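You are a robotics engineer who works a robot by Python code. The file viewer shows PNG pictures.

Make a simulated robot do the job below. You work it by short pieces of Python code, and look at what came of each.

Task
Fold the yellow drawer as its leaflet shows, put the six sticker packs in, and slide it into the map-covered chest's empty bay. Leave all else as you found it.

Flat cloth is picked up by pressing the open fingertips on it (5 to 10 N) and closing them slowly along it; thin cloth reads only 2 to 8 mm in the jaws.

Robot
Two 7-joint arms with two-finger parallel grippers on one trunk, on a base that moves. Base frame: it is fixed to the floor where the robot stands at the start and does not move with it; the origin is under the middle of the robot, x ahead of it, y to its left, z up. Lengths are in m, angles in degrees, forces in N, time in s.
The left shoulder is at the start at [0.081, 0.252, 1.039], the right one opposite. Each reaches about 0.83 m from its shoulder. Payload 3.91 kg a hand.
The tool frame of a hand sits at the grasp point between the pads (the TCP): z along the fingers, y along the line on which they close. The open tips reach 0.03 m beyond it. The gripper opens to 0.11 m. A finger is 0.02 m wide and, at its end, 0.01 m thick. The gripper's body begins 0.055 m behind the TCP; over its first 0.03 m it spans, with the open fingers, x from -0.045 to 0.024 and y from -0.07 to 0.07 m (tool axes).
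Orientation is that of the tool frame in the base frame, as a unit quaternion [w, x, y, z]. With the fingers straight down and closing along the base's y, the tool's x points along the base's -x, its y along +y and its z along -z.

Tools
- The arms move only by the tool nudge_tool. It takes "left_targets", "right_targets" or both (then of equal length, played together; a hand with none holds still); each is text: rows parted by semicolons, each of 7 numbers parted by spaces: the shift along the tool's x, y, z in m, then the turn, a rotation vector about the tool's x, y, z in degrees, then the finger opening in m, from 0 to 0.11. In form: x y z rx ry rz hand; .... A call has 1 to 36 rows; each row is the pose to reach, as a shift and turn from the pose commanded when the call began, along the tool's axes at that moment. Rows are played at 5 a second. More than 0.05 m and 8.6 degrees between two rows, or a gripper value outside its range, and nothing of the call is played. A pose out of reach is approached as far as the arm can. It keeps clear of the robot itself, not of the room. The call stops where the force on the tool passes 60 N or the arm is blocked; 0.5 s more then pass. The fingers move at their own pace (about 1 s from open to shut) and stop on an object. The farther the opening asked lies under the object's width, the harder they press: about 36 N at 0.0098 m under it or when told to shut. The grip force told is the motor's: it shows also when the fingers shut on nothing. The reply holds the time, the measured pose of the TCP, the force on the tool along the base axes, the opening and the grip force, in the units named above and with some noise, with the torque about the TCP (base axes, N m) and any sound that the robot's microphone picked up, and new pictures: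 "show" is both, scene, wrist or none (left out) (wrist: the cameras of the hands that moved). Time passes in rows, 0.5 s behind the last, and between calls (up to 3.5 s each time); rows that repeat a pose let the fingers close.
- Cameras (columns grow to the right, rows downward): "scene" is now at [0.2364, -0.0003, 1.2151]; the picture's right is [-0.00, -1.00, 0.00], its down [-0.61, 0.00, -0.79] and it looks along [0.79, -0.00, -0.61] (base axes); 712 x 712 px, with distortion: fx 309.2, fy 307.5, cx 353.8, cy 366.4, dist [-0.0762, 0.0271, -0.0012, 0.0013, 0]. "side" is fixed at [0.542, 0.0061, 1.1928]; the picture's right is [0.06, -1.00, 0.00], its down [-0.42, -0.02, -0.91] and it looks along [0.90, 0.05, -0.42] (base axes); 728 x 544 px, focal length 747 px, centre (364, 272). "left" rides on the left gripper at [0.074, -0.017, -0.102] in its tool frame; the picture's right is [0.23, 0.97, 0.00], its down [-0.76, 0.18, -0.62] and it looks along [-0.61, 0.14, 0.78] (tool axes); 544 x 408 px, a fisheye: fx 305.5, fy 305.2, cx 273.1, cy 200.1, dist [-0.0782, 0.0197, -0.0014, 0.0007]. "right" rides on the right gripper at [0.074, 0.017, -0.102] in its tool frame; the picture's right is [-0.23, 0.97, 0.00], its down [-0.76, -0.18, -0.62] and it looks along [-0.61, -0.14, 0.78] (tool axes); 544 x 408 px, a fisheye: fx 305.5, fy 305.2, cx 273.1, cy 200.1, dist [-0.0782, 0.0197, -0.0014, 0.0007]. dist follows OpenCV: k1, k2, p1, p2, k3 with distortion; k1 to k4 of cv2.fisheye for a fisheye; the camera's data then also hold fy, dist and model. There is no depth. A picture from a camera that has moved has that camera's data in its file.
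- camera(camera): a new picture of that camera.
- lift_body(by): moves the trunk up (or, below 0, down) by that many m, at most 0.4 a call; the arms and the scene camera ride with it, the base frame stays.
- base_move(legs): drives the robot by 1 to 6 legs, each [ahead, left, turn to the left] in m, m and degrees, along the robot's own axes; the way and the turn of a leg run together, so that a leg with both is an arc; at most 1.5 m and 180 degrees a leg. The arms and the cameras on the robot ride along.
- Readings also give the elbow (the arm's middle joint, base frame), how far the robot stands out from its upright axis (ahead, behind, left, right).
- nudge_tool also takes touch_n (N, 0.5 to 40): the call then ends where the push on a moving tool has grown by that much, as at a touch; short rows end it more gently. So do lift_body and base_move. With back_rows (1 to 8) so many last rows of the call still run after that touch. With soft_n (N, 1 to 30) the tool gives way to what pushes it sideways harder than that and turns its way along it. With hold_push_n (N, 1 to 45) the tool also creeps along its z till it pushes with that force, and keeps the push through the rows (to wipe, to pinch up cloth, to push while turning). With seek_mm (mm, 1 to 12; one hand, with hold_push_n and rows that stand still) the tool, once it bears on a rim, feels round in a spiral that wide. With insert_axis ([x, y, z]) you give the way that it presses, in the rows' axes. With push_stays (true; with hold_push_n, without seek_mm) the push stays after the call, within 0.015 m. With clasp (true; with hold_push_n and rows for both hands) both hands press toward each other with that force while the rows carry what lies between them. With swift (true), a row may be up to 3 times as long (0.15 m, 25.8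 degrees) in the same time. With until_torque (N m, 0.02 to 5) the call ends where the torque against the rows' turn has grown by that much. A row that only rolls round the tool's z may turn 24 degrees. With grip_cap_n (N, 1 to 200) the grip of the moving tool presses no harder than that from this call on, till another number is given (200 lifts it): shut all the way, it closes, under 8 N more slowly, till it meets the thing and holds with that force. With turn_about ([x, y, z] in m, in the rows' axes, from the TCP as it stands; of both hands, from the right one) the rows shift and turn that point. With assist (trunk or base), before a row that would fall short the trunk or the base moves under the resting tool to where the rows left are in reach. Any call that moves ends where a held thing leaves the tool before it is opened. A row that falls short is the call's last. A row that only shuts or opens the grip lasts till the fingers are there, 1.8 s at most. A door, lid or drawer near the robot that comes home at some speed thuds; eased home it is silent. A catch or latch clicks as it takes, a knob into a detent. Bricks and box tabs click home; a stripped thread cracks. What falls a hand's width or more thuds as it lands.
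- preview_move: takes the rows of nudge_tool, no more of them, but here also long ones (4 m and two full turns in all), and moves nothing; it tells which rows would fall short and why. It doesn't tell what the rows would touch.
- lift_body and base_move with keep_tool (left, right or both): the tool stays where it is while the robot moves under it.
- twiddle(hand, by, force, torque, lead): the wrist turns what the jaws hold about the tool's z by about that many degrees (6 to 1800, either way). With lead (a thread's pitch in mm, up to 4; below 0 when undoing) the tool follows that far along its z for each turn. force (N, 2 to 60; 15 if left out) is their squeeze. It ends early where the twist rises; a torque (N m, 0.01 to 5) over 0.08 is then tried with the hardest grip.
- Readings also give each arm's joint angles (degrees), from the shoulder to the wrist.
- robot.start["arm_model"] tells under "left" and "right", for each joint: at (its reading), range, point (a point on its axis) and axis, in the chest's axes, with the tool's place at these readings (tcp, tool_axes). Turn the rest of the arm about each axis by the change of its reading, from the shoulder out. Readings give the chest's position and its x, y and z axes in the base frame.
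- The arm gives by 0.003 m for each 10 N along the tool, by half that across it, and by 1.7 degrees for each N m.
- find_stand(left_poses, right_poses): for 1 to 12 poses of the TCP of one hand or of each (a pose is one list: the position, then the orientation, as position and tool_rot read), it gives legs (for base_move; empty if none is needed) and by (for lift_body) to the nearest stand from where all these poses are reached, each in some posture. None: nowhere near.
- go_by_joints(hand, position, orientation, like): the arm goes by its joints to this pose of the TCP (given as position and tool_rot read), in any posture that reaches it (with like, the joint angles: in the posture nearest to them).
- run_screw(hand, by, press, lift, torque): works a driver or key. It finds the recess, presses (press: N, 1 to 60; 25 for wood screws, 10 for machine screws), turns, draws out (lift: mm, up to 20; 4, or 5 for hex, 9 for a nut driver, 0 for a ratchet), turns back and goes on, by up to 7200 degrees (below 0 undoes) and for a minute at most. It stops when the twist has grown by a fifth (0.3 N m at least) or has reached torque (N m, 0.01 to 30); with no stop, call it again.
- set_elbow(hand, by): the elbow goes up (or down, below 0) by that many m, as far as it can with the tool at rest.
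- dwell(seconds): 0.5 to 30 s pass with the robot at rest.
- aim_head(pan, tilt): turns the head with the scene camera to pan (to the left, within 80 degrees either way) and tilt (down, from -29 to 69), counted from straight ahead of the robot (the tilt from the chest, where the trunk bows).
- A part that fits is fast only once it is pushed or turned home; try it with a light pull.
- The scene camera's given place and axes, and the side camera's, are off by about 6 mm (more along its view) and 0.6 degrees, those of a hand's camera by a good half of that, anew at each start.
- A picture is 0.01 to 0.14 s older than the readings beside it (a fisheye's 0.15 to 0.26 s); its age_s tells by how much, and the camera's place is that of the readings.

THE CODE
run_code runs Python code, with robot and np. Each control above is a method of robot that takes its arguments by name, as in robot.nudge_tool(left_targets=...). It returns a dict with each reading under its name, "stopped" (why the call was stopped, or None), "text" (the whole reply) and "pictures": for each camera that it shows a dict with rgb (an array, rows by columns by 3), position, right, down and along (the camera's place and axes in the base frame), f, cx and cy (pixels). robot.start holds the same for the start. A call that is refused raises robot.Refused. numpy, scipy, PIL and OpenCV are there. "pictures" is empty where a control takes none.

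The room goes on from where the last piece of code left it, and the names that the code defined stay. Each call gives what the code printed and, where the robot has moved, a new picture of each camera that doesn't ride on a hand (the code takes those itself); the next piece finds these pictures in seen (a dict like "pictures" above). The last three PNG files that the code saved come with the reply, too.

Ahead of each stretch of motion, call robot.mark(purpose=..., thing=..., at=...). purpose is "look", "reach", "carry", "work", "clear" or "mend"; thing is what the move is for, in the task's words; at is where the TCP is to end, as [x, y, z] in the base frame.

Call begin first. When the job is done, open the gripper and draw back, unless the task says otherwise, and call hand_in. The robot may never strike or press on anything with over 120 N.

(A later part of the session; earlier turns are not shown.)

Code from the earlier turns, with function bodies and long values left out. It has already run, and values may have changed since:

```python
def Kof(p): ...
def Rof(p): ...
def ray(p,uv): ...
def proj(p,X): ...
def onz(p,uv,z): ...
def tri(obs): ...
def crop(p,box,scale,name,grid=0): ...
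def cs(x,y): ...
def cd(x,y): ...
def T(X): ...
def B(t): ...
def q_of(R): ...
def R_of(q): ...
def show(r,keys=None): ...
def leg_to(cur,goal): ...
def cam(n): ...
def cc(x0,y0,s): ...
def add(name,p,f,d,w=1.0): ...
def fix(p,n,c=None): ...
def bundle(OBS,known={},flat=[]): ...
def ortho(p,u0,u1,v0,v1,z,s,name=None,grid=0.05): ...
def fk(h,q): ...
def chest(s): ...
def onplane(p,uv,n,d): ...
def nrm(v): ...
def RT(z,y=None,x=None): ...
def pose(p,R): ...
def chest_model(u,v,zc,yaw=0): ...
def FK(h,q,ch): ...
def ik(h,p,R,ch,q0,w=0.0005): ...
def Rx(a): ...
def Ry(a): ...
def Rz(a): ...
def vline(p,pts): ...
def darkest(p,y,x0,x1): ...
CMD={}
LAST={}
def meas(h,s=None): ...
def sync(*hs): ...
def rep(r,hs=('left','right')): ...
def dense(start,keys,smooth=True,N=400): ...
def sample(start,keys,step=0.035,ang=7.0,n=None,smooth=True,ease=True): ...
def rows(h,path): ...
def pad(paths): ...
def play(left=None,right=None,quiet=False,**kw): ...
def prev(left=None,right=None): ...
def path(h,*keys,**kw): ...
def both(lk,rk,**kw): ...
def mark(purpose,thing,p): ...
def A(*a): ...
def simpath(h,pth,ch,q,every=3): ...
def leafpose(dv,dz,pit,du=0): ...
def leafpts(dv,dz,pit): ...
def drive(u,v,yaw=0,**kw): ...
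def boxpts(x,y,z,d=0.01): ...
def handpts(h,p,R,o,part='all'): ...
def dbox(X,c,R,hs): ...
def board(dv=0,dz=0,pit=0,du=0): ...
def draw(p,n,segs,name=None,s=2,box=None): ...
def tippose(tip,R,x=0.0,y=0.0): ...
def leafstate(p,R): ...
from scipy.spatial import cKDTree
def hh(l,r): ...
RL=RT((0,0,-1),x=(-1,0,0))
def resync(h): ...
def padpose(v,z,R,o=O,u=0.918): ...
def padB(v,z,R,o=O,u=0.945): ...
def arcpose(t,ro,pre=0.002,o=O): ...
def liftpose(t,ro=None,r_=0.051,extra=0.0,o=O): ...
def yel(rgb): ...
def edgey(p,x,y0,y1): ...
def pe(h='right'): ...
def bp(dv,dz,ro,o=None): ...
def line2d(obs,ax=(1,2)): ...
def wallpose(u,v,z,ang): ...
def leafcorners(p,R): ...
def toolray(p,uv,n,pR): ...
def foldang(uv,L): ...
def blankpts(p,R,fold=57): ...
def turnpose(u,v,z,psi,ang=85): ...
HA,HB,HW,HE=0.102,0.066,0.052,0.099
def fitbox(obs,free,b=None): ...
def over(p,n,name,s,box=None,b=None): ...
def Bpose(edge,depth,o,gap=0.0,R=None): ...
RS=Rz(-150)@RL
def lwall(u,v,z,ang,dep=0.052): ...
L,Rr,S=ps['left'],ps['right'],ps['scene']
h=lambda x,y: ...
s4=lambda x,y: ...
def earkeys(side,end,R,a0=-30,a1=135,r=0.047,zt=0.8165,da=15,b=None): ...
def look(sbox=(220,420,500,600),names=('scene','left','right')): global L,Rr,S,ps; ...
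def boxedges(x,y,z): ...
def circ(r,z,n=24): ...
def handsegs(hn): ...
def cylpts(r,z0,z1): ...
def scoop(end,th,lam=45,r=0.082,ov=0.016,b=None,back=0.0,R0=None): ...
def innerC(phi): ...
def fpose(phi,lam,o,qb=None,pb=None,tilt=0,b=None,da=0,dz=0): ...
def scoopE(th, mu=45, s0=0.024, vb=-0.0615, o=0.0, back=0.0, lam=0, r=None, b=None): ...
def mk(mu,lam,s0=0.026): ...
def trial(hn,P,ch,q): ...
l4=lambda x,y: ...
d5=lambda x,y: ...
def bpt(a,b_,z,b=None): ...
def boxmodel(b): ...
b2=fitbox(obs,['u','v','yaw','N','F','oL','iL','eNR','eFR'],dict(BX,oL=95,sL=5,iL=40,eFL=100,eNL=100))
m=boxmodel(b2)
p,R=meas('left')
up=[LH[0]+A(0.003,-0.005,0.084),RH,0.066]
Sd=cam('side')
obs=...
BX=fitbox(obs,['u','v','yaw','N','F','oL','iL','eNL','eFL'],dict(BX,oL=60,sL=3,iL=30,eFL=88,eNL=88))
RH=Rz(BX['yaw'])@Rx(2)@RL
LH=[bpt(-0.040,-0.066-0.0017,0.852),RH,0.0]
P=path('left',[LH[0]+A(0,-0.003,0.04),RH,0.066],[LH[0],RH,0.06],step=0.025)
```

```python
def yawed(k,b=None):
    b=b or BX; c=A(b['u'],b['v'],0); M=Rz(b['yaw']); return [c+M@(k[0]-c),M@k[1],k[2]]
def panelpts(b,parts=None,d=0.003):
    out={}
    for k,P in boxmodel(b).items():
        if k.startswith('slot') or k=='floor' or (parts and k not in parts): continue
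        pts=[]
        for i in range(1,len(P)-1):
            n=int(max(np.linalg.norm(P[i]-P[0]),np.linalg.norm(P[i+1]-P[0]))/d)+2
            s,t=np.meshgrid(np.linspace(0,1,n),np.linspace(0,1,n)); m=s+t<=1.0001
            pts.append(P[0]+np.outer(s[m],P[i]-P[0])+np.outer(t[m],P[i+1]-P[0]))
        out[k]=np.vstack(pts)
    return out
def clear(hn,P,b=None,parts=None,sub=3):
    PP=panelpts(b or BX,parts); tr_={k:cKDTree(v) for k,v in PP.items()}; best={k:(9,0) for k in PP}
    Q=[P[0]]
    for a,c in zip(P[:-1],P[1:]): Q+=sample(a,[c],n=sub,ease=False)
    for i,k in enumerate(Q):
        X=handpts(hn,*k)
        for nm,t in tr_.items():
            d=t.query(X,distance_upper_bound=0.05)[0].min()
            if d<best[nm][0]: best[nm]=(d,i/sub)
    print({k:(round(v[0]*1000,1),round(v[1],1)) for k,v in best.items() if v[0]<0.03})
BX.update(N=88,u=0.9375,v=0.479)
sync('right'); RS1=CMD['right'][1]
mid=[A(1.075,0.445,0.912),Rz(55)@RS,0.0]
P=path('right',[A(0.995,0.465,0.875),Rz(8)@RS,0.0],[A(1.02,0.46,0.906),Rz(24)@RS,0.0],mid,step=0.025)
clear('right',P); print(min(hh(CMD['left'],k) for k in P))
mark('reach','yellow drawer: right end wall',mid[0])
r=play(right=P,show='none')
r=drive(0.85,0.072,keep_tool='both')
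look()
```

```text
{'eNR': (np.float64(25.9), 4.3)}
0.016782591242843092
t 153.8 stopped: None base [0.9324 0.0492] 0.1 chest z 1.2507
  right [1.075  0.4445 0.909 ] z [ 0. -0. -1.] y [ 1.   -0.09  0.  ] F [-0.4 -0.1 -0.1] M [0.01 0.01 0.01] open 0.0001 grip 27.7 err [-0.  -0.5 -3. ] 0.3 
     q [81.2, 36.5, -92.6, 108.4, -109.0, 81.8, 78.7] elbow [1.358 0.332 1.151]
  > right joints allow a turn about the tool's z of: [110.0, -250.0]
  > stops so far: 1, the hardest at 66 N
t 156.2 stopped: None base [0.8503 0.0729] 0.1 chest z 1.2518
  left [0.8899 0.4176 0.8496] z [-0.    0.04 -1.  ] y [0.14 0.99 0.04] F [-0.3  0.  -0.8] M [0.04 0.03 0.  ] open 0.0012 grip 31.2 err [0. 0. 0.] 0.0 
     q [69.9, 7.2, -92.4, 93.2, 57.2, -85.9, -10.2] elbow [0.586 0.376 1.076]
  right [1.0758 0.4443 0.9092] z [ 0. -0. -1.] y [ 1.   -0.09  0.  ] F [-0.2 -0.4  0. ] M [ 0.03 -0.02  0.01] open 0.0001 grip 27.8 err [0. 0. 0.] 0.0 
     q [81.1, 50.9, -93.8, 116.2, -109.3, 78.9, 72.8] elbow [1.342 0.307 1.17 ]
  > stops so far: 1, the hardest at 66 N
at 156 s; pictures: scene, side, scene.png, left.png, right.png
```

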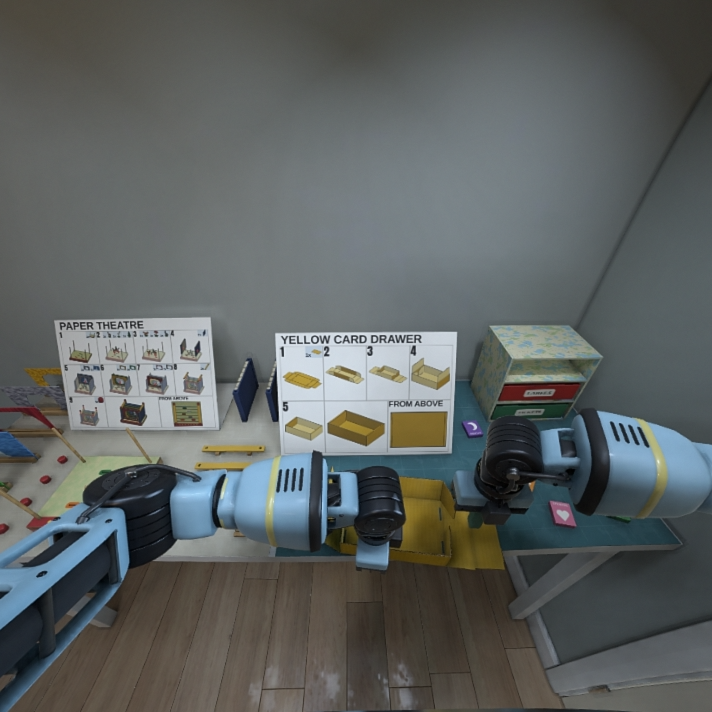

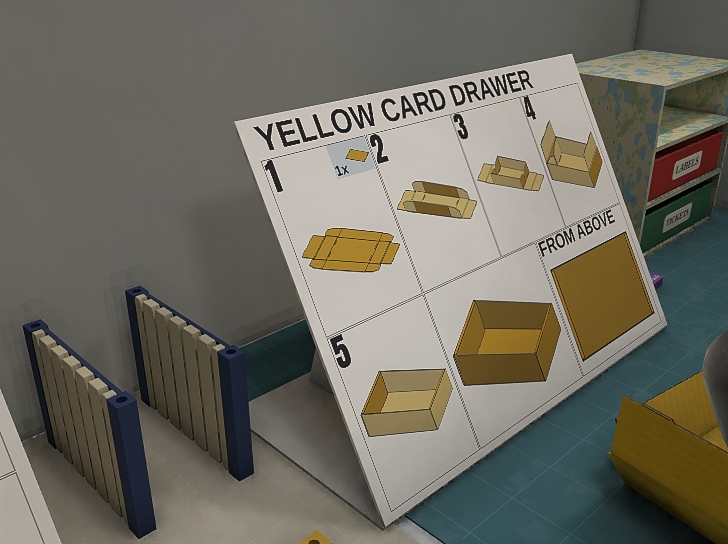

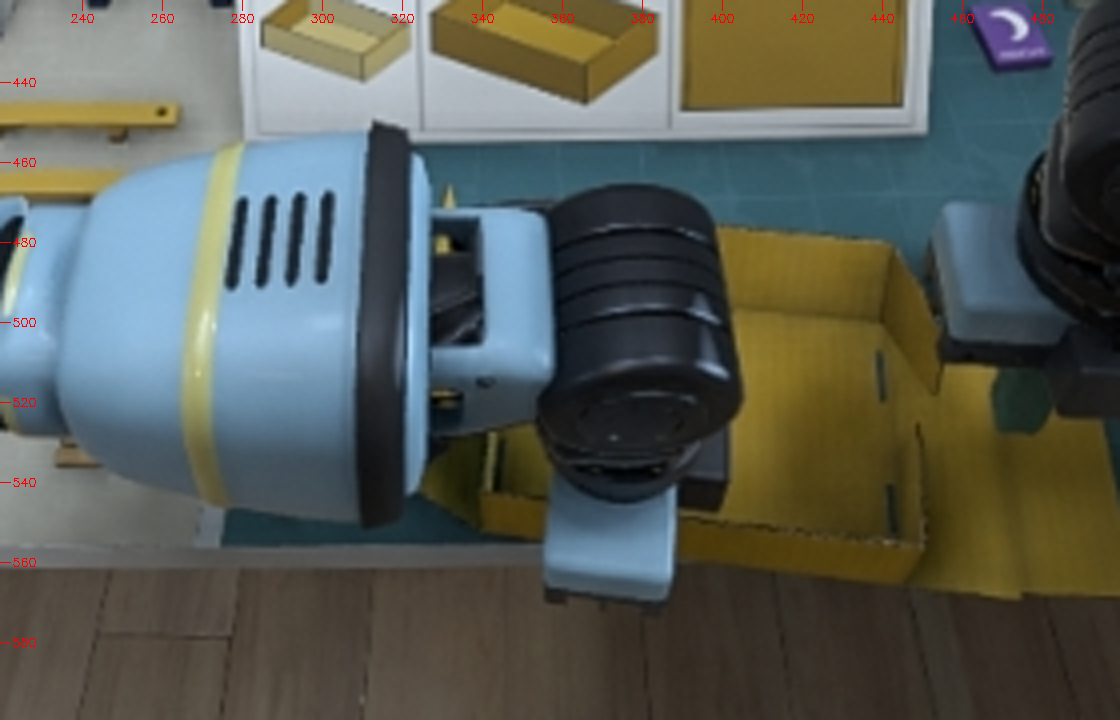

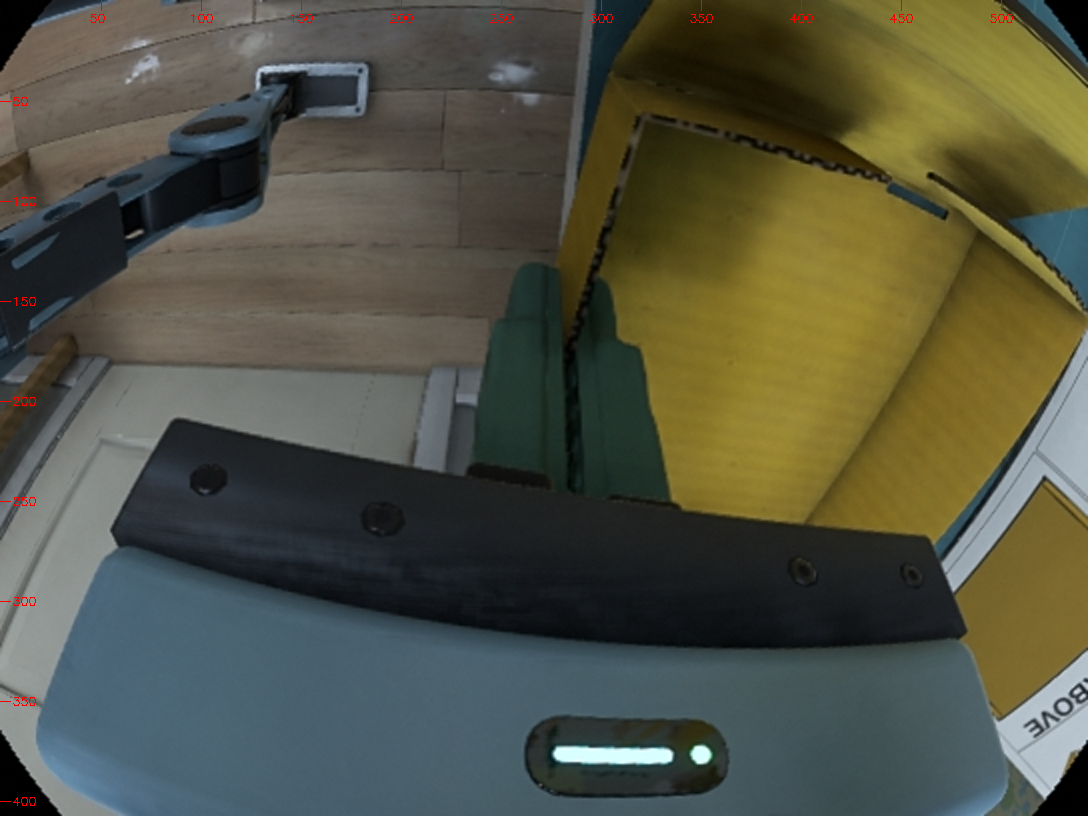

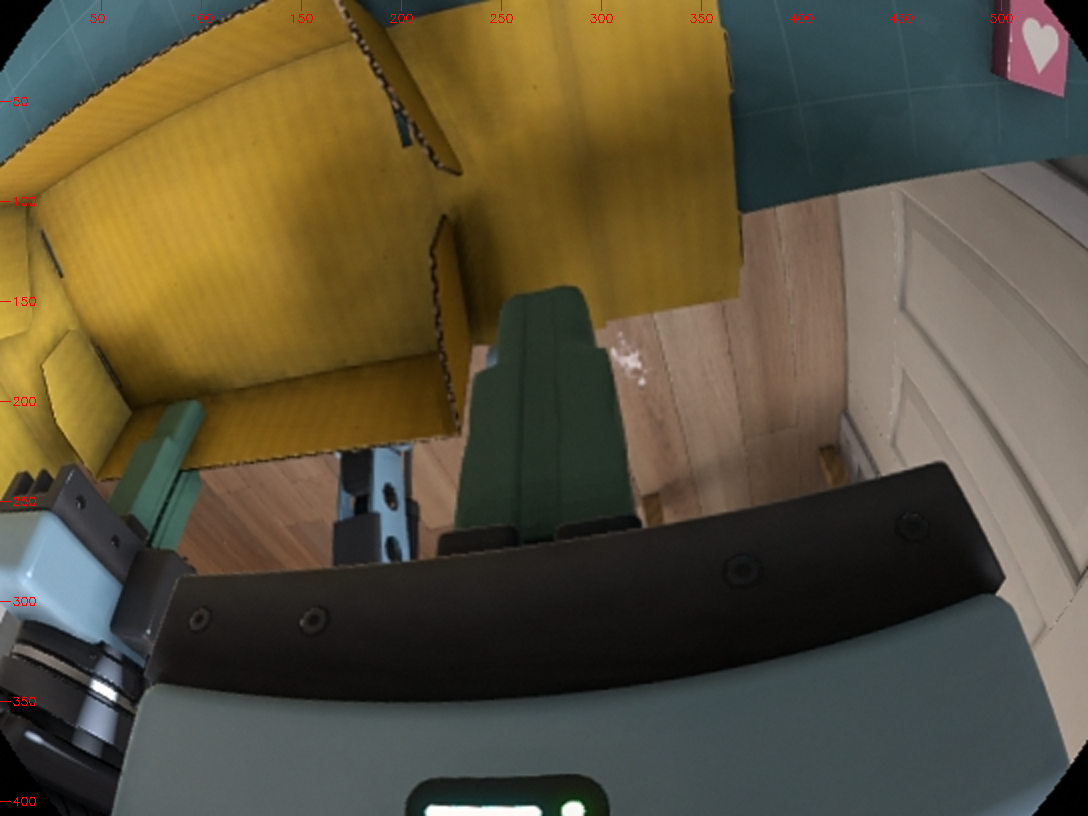

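```python
obs=[(Rr,'right','iR',1,h(739,297)),(Rr,'right','oR',1,h(605,328)),(Rr,'right','N',2,h(459,434)),(Rr,'right','N',3,h(470,347)),(Rr,'right','eNR',3,h(444,215)),(Rr,'right','eFR',3,h(461,174)),(Rr,'right','slotRf',0,h(407,147)),(Rr,'right','slotLf',0,h(62,277)),(Rr,'right','slotLf',1,h(42,231)),(Rr,'right','N',(1,2),h(260,462)),(Rr,'right','F',(1,2),h(120,80)),
 (S,'scene','F',2,s4(892,243)),(S,'scene','N',2,s4(921,546)),(S,'scene','slotRf',0,s4(883,402)),(S,'scene','slotRf',1,s4(878,351)),(S,'scene','oR',1,s4(1022,598))]
BX=fitbox(obs,['u','v','yaw','N','F','eNR','eFR'],dict(BX,eNR=86,eFR=73))
over(Rr,'right','/tmp/right.png',2)
mu=40; s0=0.025; vb=-0.052
Y=yawed
k0=Y(scoopE(-3,mu=mu,s0=s0,vb=vb))
trR=[[A(1.125,0.415,0.895),Ry(16)@Rz(100)@RS,0.0],Y(scoopE(3,mu=mu*.92,s0=s0,back=0.042,vb=vb)),Y(scoopE(-3,mu=mu,s0=s0,back=0.022,vb=vb)),k0]
P=path('right',*trR,step=0.025); clear('right',P)
X=np.vstack([handpts('right',*k) for k in P]); print('max v below top',X[X[:,2]<0.804][:,1].max().round(4),'lowest over table',X[X[:,1]>0.418][:,2].min())
E,Q,er=trial('right',P,chest(LAST['r']),np.array(LAST['r']['right_joint angles'])); print(E[:,0].max(),Q[-1].round(),er,len(P))
```

```text
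{'u': 0.9379, 'v': 0.4757, 'yaw': -8.1021, 'N': 88.2038, 'F': 67.4164, 'eNR': 84.0984, 'eFR': 71.4694} res [ 0.5  0.6 -0.4 -1.5 -0.6  0.8  0.5 -0.2 -0.1 -0.8  0.5  0.8  0.2 -0.6  0.5 -0.1  0.5  0.3  0.5  0.5 -0.7  0.5  0.1  0.9 -1.   0.6 -0.8  1.  -1.2  0.4]
{'iR': (np.float64(1.9), 14.3)}
max v below top 0.4104 lowest over table 0.8196236335248814
1.4209254972418588 [ 57.  70. -95. 101. -62.  29. -85.] 0.002401696938721768 17
at 156 s; pictures: right.png
```

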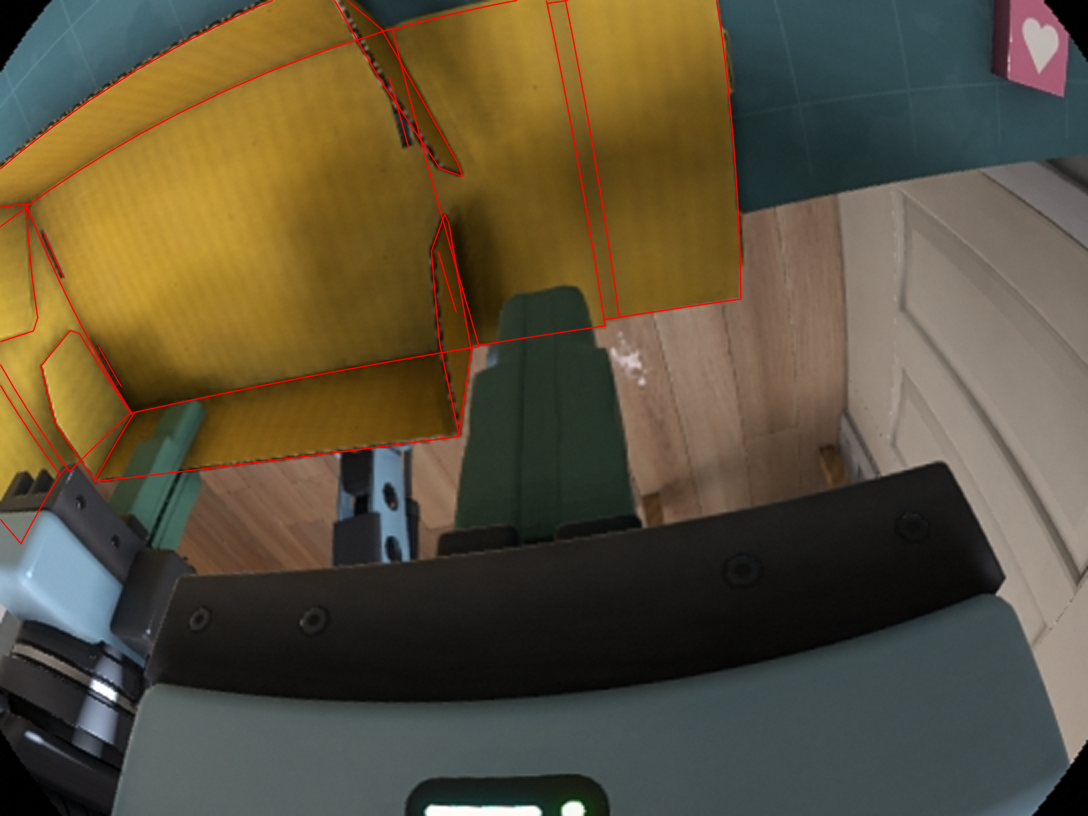

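```python
sh=lambda k,*d:[k[0]+A(*d),k[1],k[2]]
k0=Y(sh(scoopE(-3,mu=mu,s0=s0,vb=vb),0.003,0,0))
trR=[[A(1.128,0.415,0.897),Ry(16)@Rz(100)@RS,0.0],Y(sh(scoopE(3,mu=mu*.92,s0=s0,back=0.042,vb=vb),0.008,0,0)),Y(sh(scoopE(-3,mu=mu,s0=s0,back=0.022,vb=vb),0.007,0,0)),k0]
P=path('right',*trR,step=0.022); clear('right',P)
mark('reach','yellow drawer: right end wall',k0[0])
r=play(right=P,show='none')
look((280,430,560,630),names=('scene','right')); over(Rr,'right','/tmp/right.png',2);
```

```text
{'iR': (np.float64(5.8), 17.0)}
t 160.3 stopped: None base [0.8503 0.0729] 0.1 chest z 1.2518
  right [1.1486 0.3926 0.7947] z [-0.64  0.09 -0.77] y [0.14 0.99 0.  ] F [ 0.5 -0.1 -0.6] M [-0.01  0.01 -0.01] open 0.0001 grip 28.1 err [-1.3 -0.4  1.1] 0.3 
     q [58.9, 69.6, -96.4, 101.1, -61.7, 29.0, -85.2] elbow [1.404 0.194 1.149]
  > right joints allow a turn about the tool's z of: [300.0, -90.0]
  > stops so far: 1, the hardest at 66 N
at 160 s; pictures: scene, side, scene.png, right.png
```

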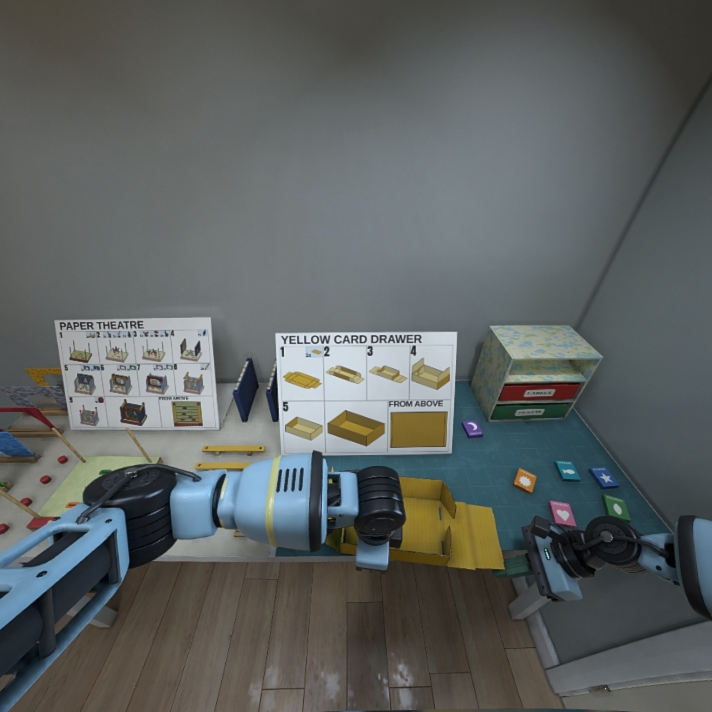

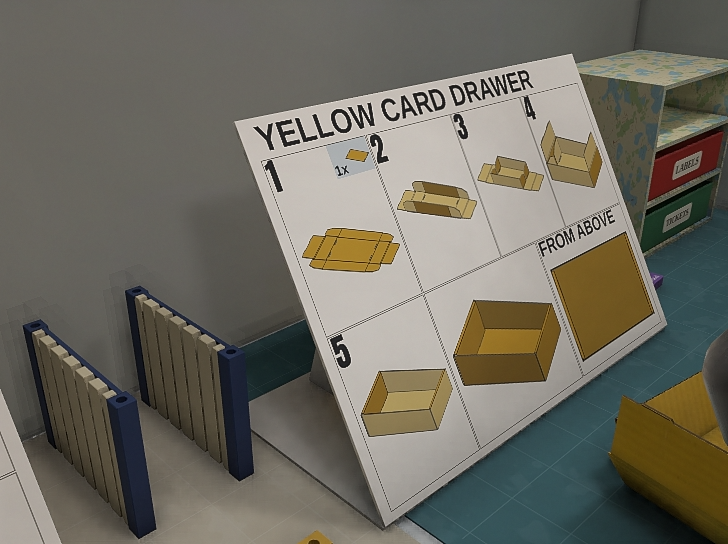

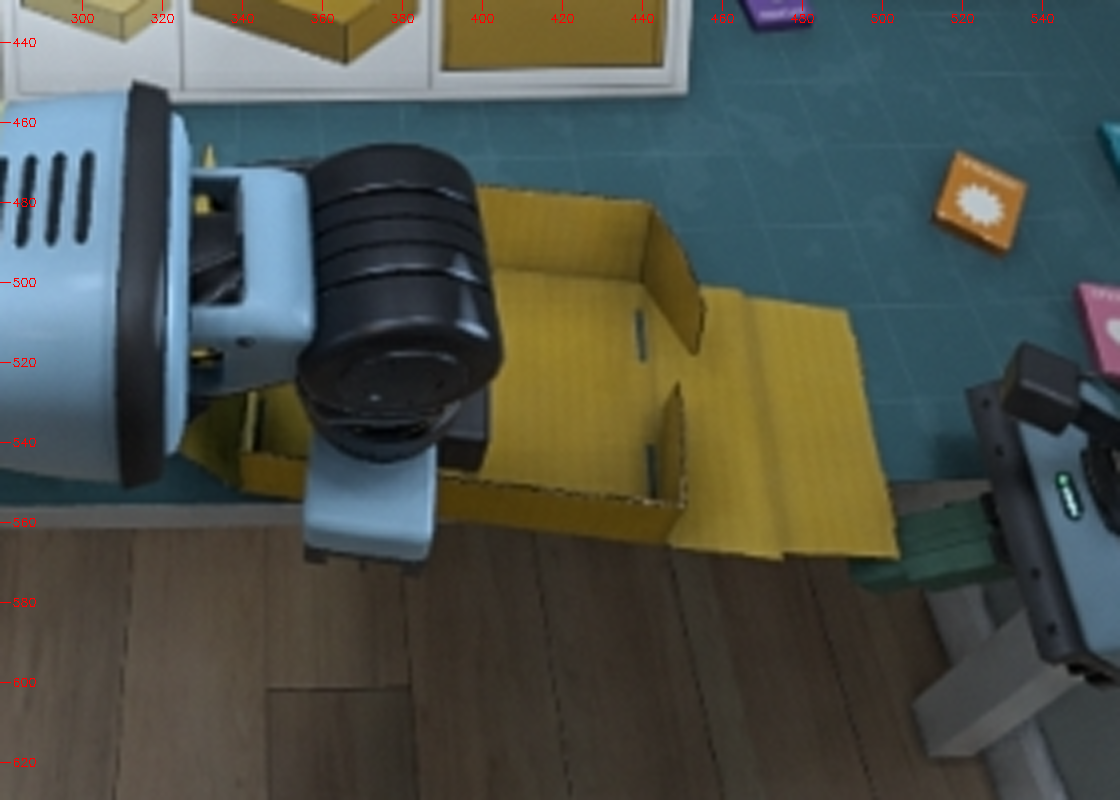

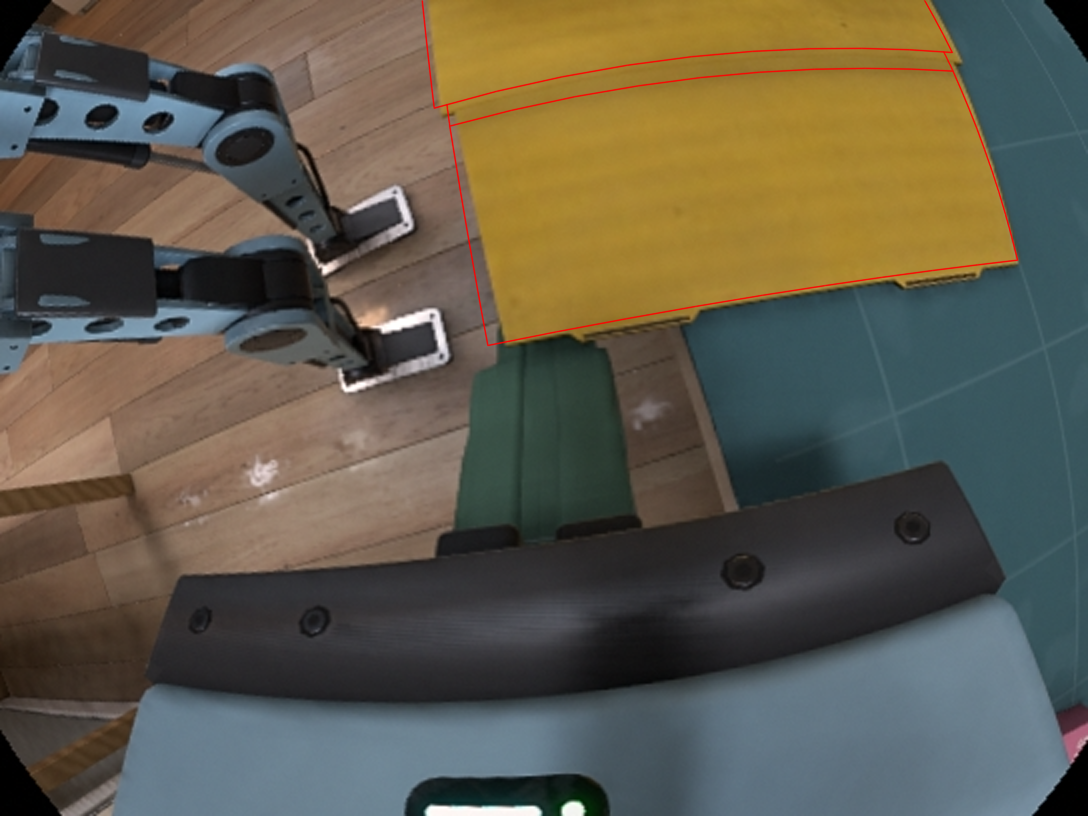

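```python
BX.update(v=0.4775)
liftR=[Y(k) for k in [sh(scoopE(8,mu=mu,s0=s0,vb=vb),0.002,0,0),sh(scoopE(22,mu=mu,s0=s0,vb=vb),0.001,0,0),scoopE(36,mu=mu,s0=s0,vb=vb),scoopE(50,mu=mu,s0=s0,vb=vb),
  scoopE(62,mu=32,r=0.083,vb=-0.043,o=0.025,lam=-3),scoopE(75,mu=19,r=0.087,vb=-0.024,o=0.07,lam=-10),scoopE(89,mu=5,r=0.091,vb=-0.003,o=0.11,lam=-18)]]
P=path('right',*liftR,step=0.012,ang=5)
clear('right',P,parts=['N','F','eNR','eFR']); print(len(P),min(hh(CMD['left'],k) for k in P[-5:]), [round(k[2],3) for k in P])
E,Q,er=trial('right',P,chest(LAST['r']),np.array(LAST['r']['right_joint angles'])); print(E[:,0].max(),Q[-1].round(),er)
mark('work','yellow drawer: right end wall',P[-1][0])
r=play(right=P,show='none'); print('left F',T(r['left_contact_force']),T(r['left_ft_torque']))
look((280,430,560,630))
```

```text
{'F': (np.float64(14.6), 18.7), 'eFR': (np.float64(13.2), 16.0)}
21 0.10441723951161366 [np.float64(0.0), np.float64(0.0), np.float64(0.0), np.float64(0.0), np.float64(0.0), np.float64(0.0), np.float64(0.0), np.float64(0.0), np.float64(0.001), np.float64(0.01), np.float64(0.019), np.float64(0.028), np.float64(0.038), np.float64(0.048), np.float64(0.058), np.float64(0.069), np.float64(0.078), np.float64(0.087), np.float64(0.096), np.float64(0.106), np.float64(0.11)]
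1.4136138360002417 [  88.   38. -100.   85.  -80.   78.  -39.] 0.0009920662178319974
t 164.9 stopped: None base [0.8503 0.0729] 0.1 chest z 1.2508
  right [1.0593 0.5204 0.9059] z [-0.13 -0.3  -0.95] y [ 0.11  0.94 -0.31] F [-0.6  0.2  0.4] M [-0.02 -0.02  0.03] open 0.1101 grip 0.0 err [-1.8  1.3  1.4] 0.3 
     q [88.8, 37.7, -99.9, 84.2, -79.8, 78.7, -38.7] elbow [1.282 0.364 1.185]
  > right joints allow a turn about the tool's z of: [210.0, -130.0]
  > stops so far: 1, the hardest at 66 N
left F [-1.2039 -0.0228 -0.5   ] [ 0.0124 -0.043   0.04  ]
at 165 s; pictures: scene, side, scene.png, left.png, right.png
```

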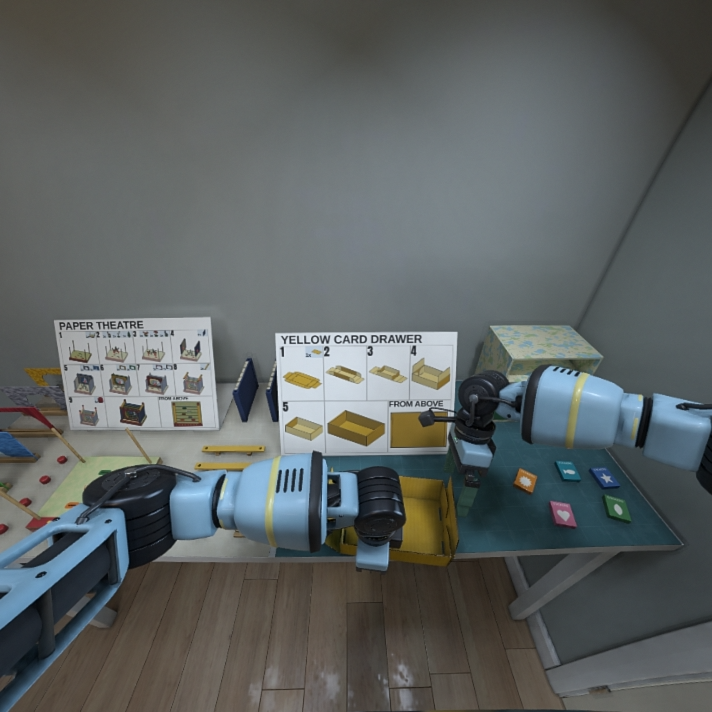

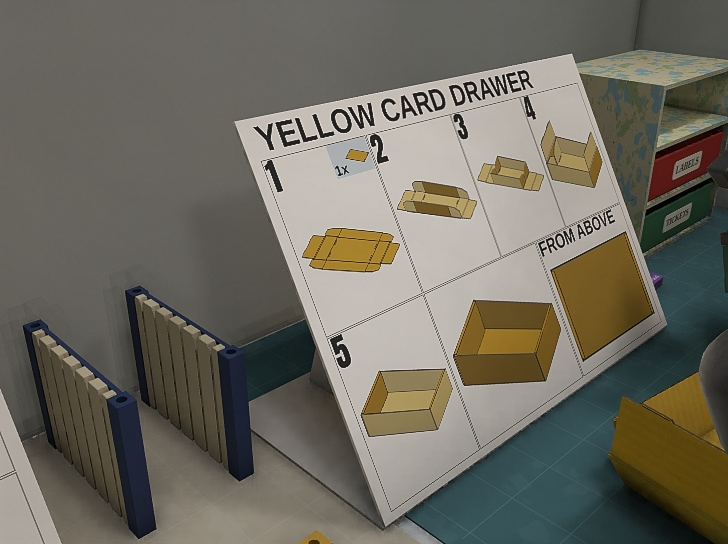

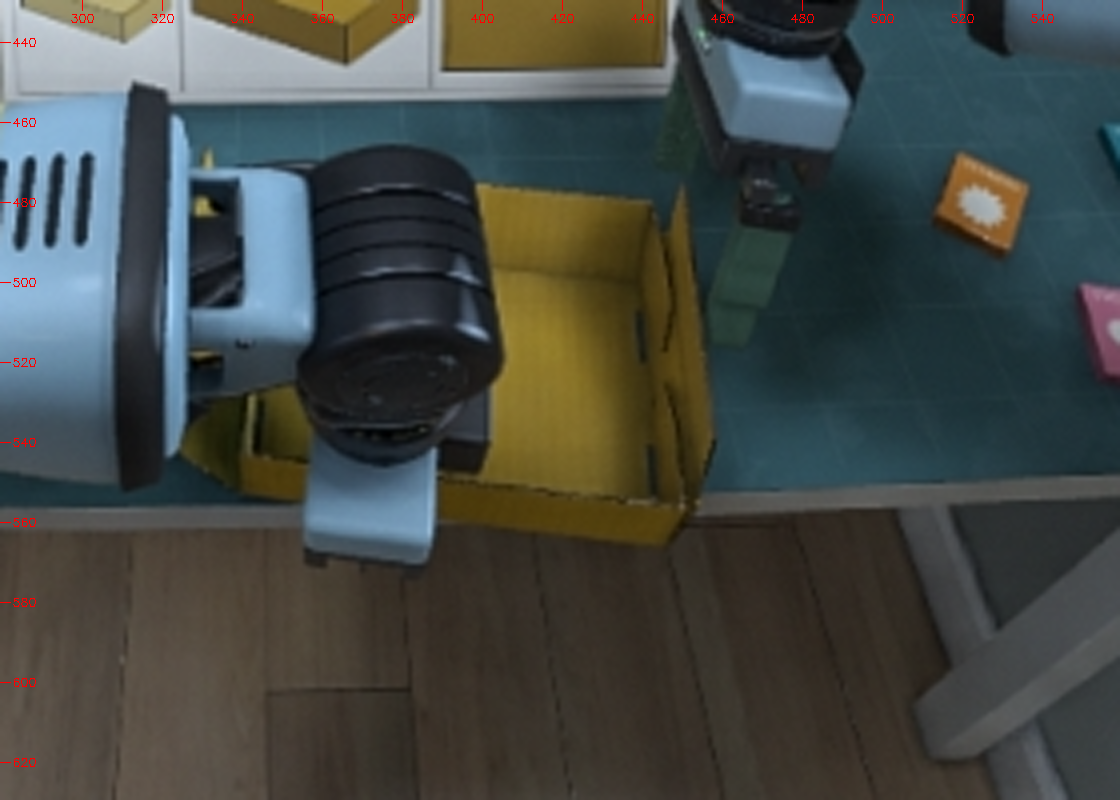

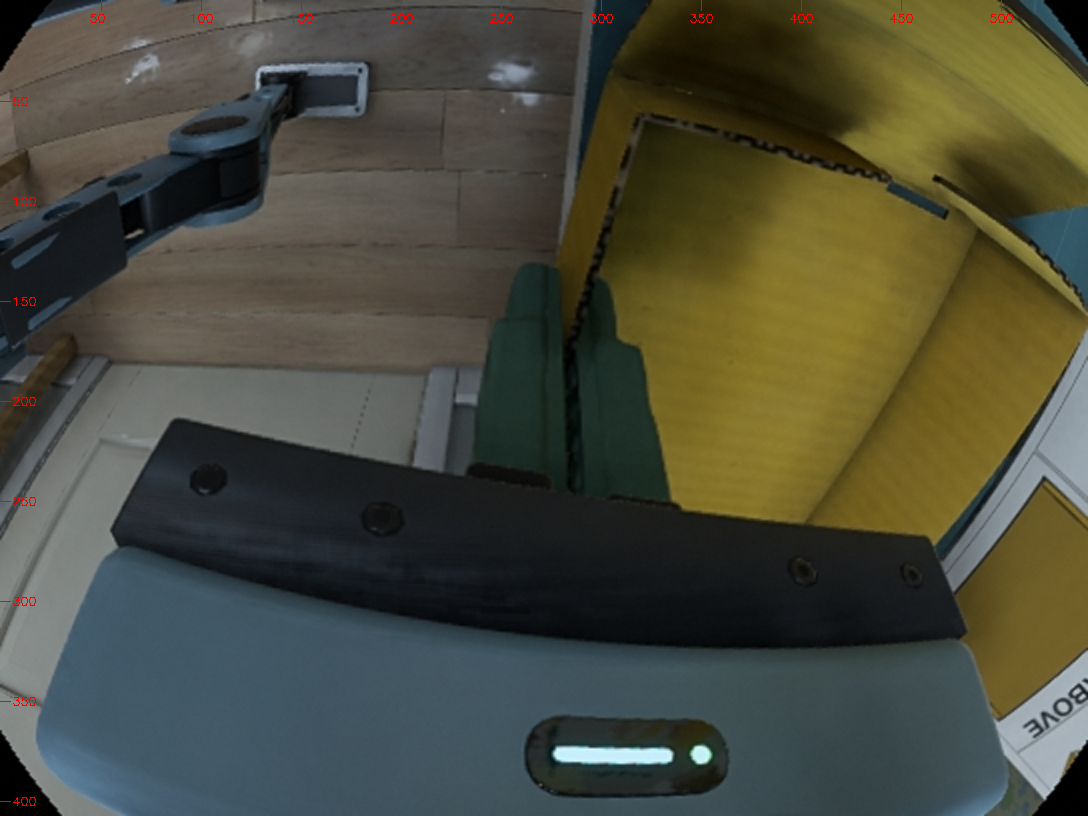

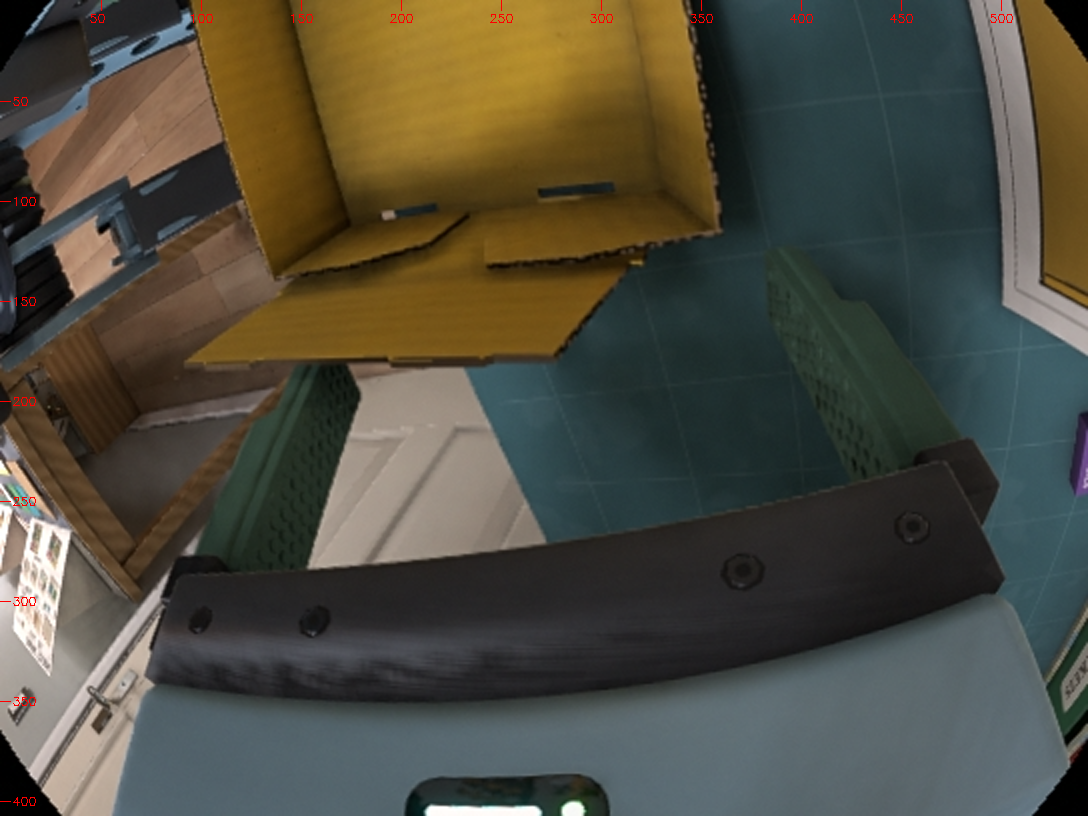

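```python
s4=lambda x,y,x0=280,y0=430:(x0+(x+.5)/4-.5,y0+(y+.5)/4-.5)
obs=[(Rr,'right','slotRn',0,h(437,207)),(Rr,'right','slotRn',1,h(382,216)),(Rr,'right','slotRf',0,h(538,192)),(Rr,'right','slotRf',1,h(614,187)),(Rr,'right','N',2,h(275,279)),(Rr,'right','F',2,h(721,233)),(Rr,'right','F',(1,2),h(697,40)),(Rr,'right','N',(1,2),h(203,60)),(Rr,'right','iR',1,h(186,364)),(Rr,'right','iR',2,h(558,358)),(Rr,'right','oR',2,h(643,264)),(Rr,'right','eNR',3,h(469,214)),(Rr,'right','eFR',3,h(486,266))]
BX=fitbox(obs,['u','v','yaw','N','F','oR','iR','eNR','eFR'],dict(BX,oR=88,iR=2,eFR=88,eNR=88))
over(Rr,'right','/tmp/right.png',2)
F1=[Y(k) for k in(fpose(12,-20,0.11,pb=-0.003),fpose(30,-21,0.11,pb=-0.003),fpose(50,-22,0.11,pb=-0.003))]
P=path('right',*F1,step=0.008,ang=4); clear('right',P,parts=['N','F','eNR','eFR'])
for k in F1+[Y(fpose(66,-22,0.076,qb=0.069))]:
    c=A(BX['u'],BX['v'],0.803); M=Rz(-BX['yaw']); print('P',(M@(k[0]+k[1]@A(0,-k[2]/2,.03)-c)-A(HA,0,0)).round(4),'Q',(M@(k[0]+k[1]@A(0,k[2]/2,.03)-c)-A(HA,0,0)).round(4))
```

```text
{'u': 0.9408, 'v': 0.4795, 'yaw': -8.4795, 'N': 87.1866, 'F': 63.7944, 'oR': 85.4401, 'iR': 10.7711, 'eNR': 90.0395, 'eFR': 80.0203} res [ 1.3 -0.3  1.5 -0.3  1.7  0.5 -0.  -0.3 -0.6  0.1  0.7 -0.1 -0.7  0.8 -0.1  0.  -1.9  0.3 -3.   0.8 -0.1  0.   3.8 -1.8]
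{'F': (np.float64(10.6), 3.3), 'eFR': (np.float64(11.1), 3.0)}
P [ 0.0009 -0.003   0.0909] Q [0.0009 0.1004 0.0533]
P [-0.0105 -0.003   0.0885] Q [-0.0105  0.0997  0.0491]
P [-0.0223 -0.003   0.081 ] Q [-0.0223  0.099   0.0398]
P [-0.0307 -0.0015  0.0726] Q [-0.0307  0.069   0.0441]
at 165 s; pictures: right.png
```

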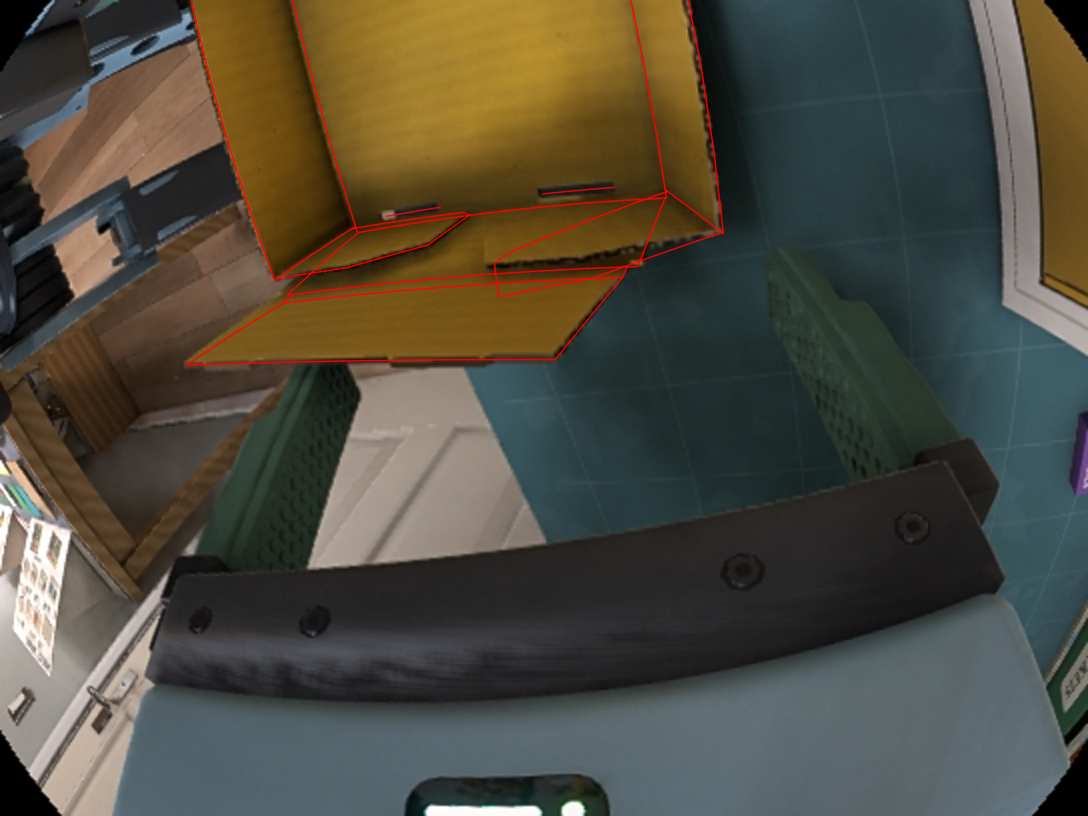

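```python
BX.update(u=0.940,v=0.479,yaw=-8.3)
F1=[Y(k) for k in(fpose(12,-20,0.11,pb=-0.003),fpose(30,-21,0.11,pb=-0.003),fpose(50,-22,0.11,pb=-0.003))]
mark('work','yellow drawer: right inner wall',F1[-1][0])
r=play(right=path('right',*F1,step=0.006,ang=4),show='none',touch_n=14); print('left F',T(r['left_contact_force']),T(r['left_ft_torque']))
look((280,430,560,630),names=('scene','right'))
```

```text
t 167.0 stopped: None base [0.8503 0.0729] 0.1 chest z 1.2508
  right [1.0263 0.5266 0.8911] z [-0.05 -0.38 -0.92] y [ 0.13  0.92 -0.38] F [0.9 0.1 0.9] M [-0.06 -0.02  0.08] open 0.1101 grip 0.1 err [-1.1  0.5 -0.1] 0.4 
     q [87.6, 28.3, -100.9, 74.7, -78.4, 83.6, -37.3] elbow [1.237 0.387 1.173]
  > right joints allow a turn about the tool's z of: [210.0, -130.0]
  > stops so far: 1, the hardest at 66 N
left F [-1.1361 -0.0963 -0.1   ] [ 0.0413 -0.0299  0.05  ]
at 167 s; pictures: scene, side, scene.png, right.png
```

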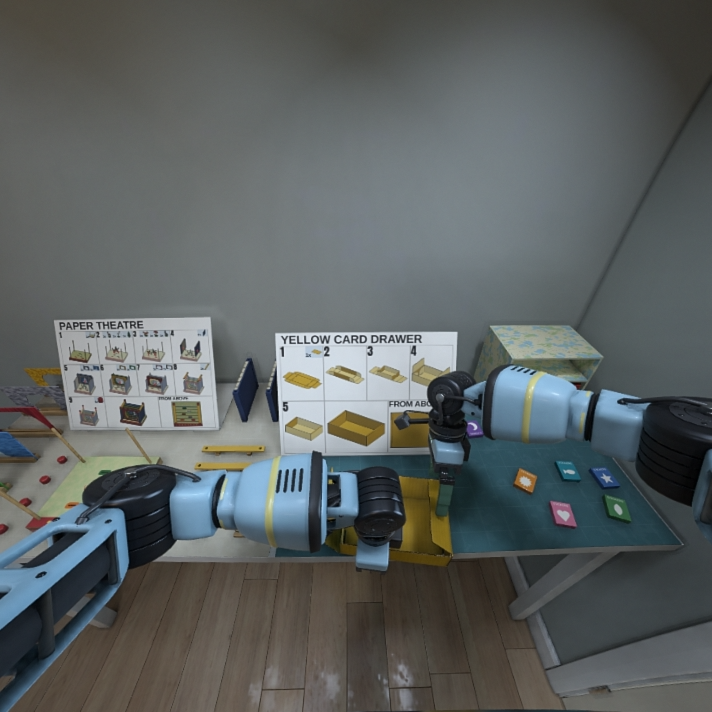

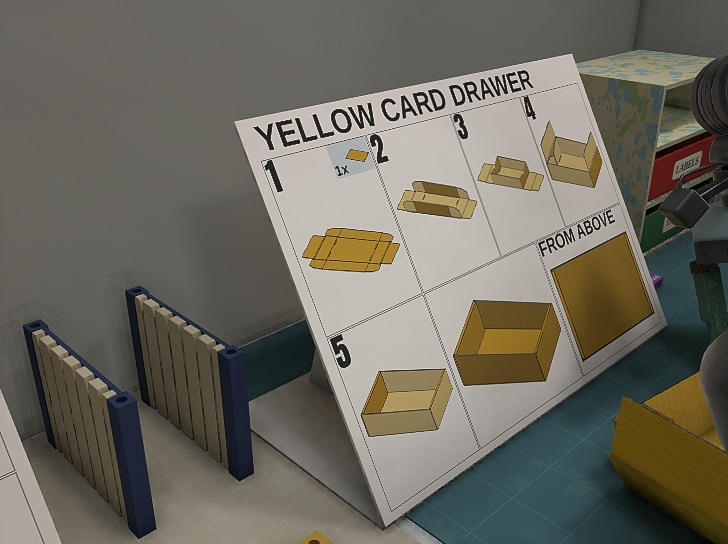

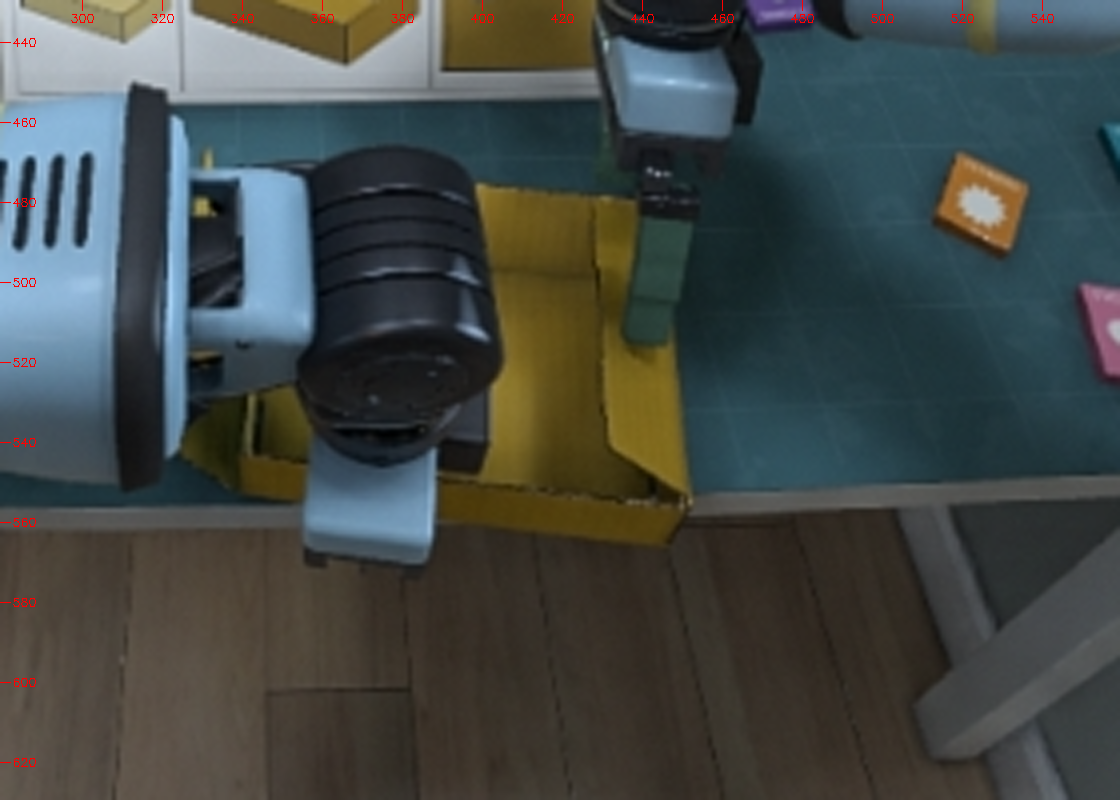

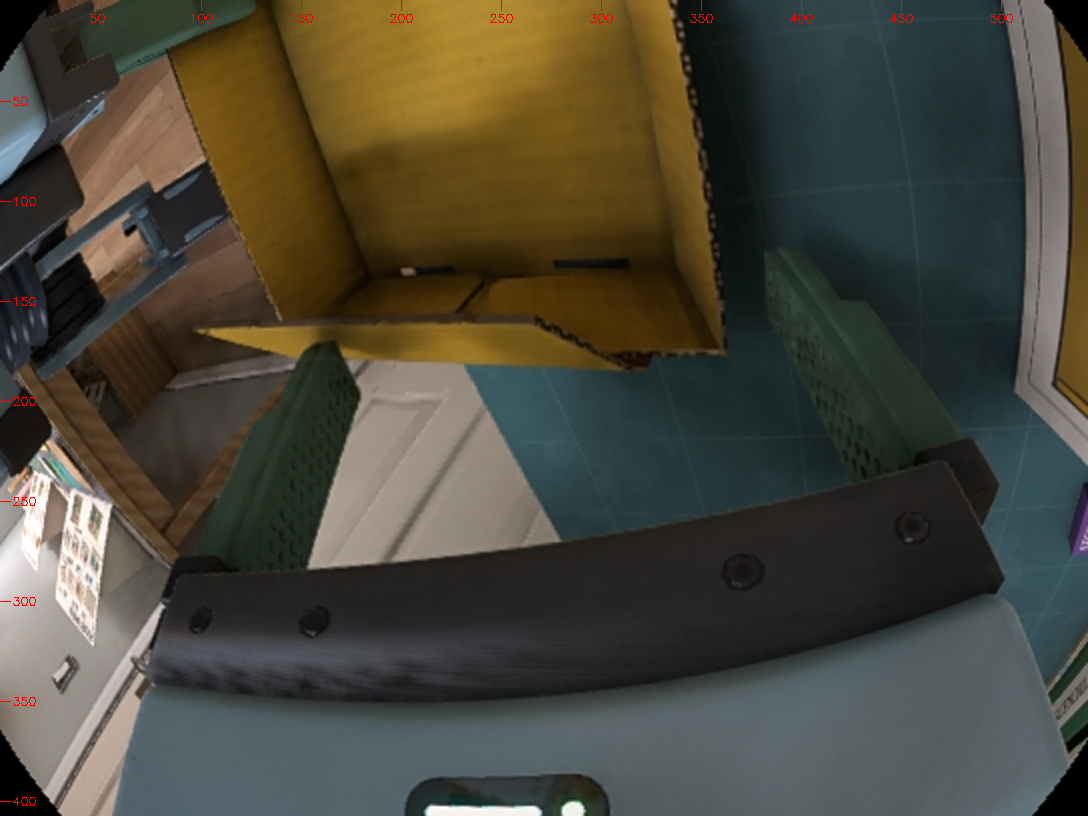

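```python
F2=[Y(fpose(57,-22,0.093,qb=0.084)),Y(fpose(65,-22,0.076,qb=0.069))]
mark('work','yellow drawer: far side wall and right inner wall',F2[-1][0])
P=path('right',*F2,n=4,ease=False); print([round(k[2],4) for k in P])
r=play(right=P,show='none'); print('left F',T(r['left_contact_force']),T(r['left_ft_torque']))
look((280,430,560,630))
```

```text
[np.float64(0.1015), np.float64(0.093), np.float64(0.0845), np.float64(0.076)]
t 168.2 stopped: None base [0.8503 0.0729] 0.1 chest z 1.2515
  right [1.0166 0.5158 0.8895] z [-0.05 -0.37 -0.93] y [ 0.14  0.92 -0.38] F [1.4 1.6 1.3] M [ 0.02 -0.01  0.01] open 0.0758 grip 0.0 err [-0.9  2.6 -0.2] 0.3 
     q [87.8, 28.4, -102.3, 77.7, -78.2, 81.8, -34.5] elbow [1.231 0.386 1.173]
  > right joints allow a turn about the tool's z of: [210.0, -130.0]
  > stops so far: 1, the hardest at 66 N
left F [-0.4352 -0.2657  0.    ] [-0.0073 -0.0068  0.    ]
at 168 s; pictures: scene, side, scene.png, left.png, right.png
```

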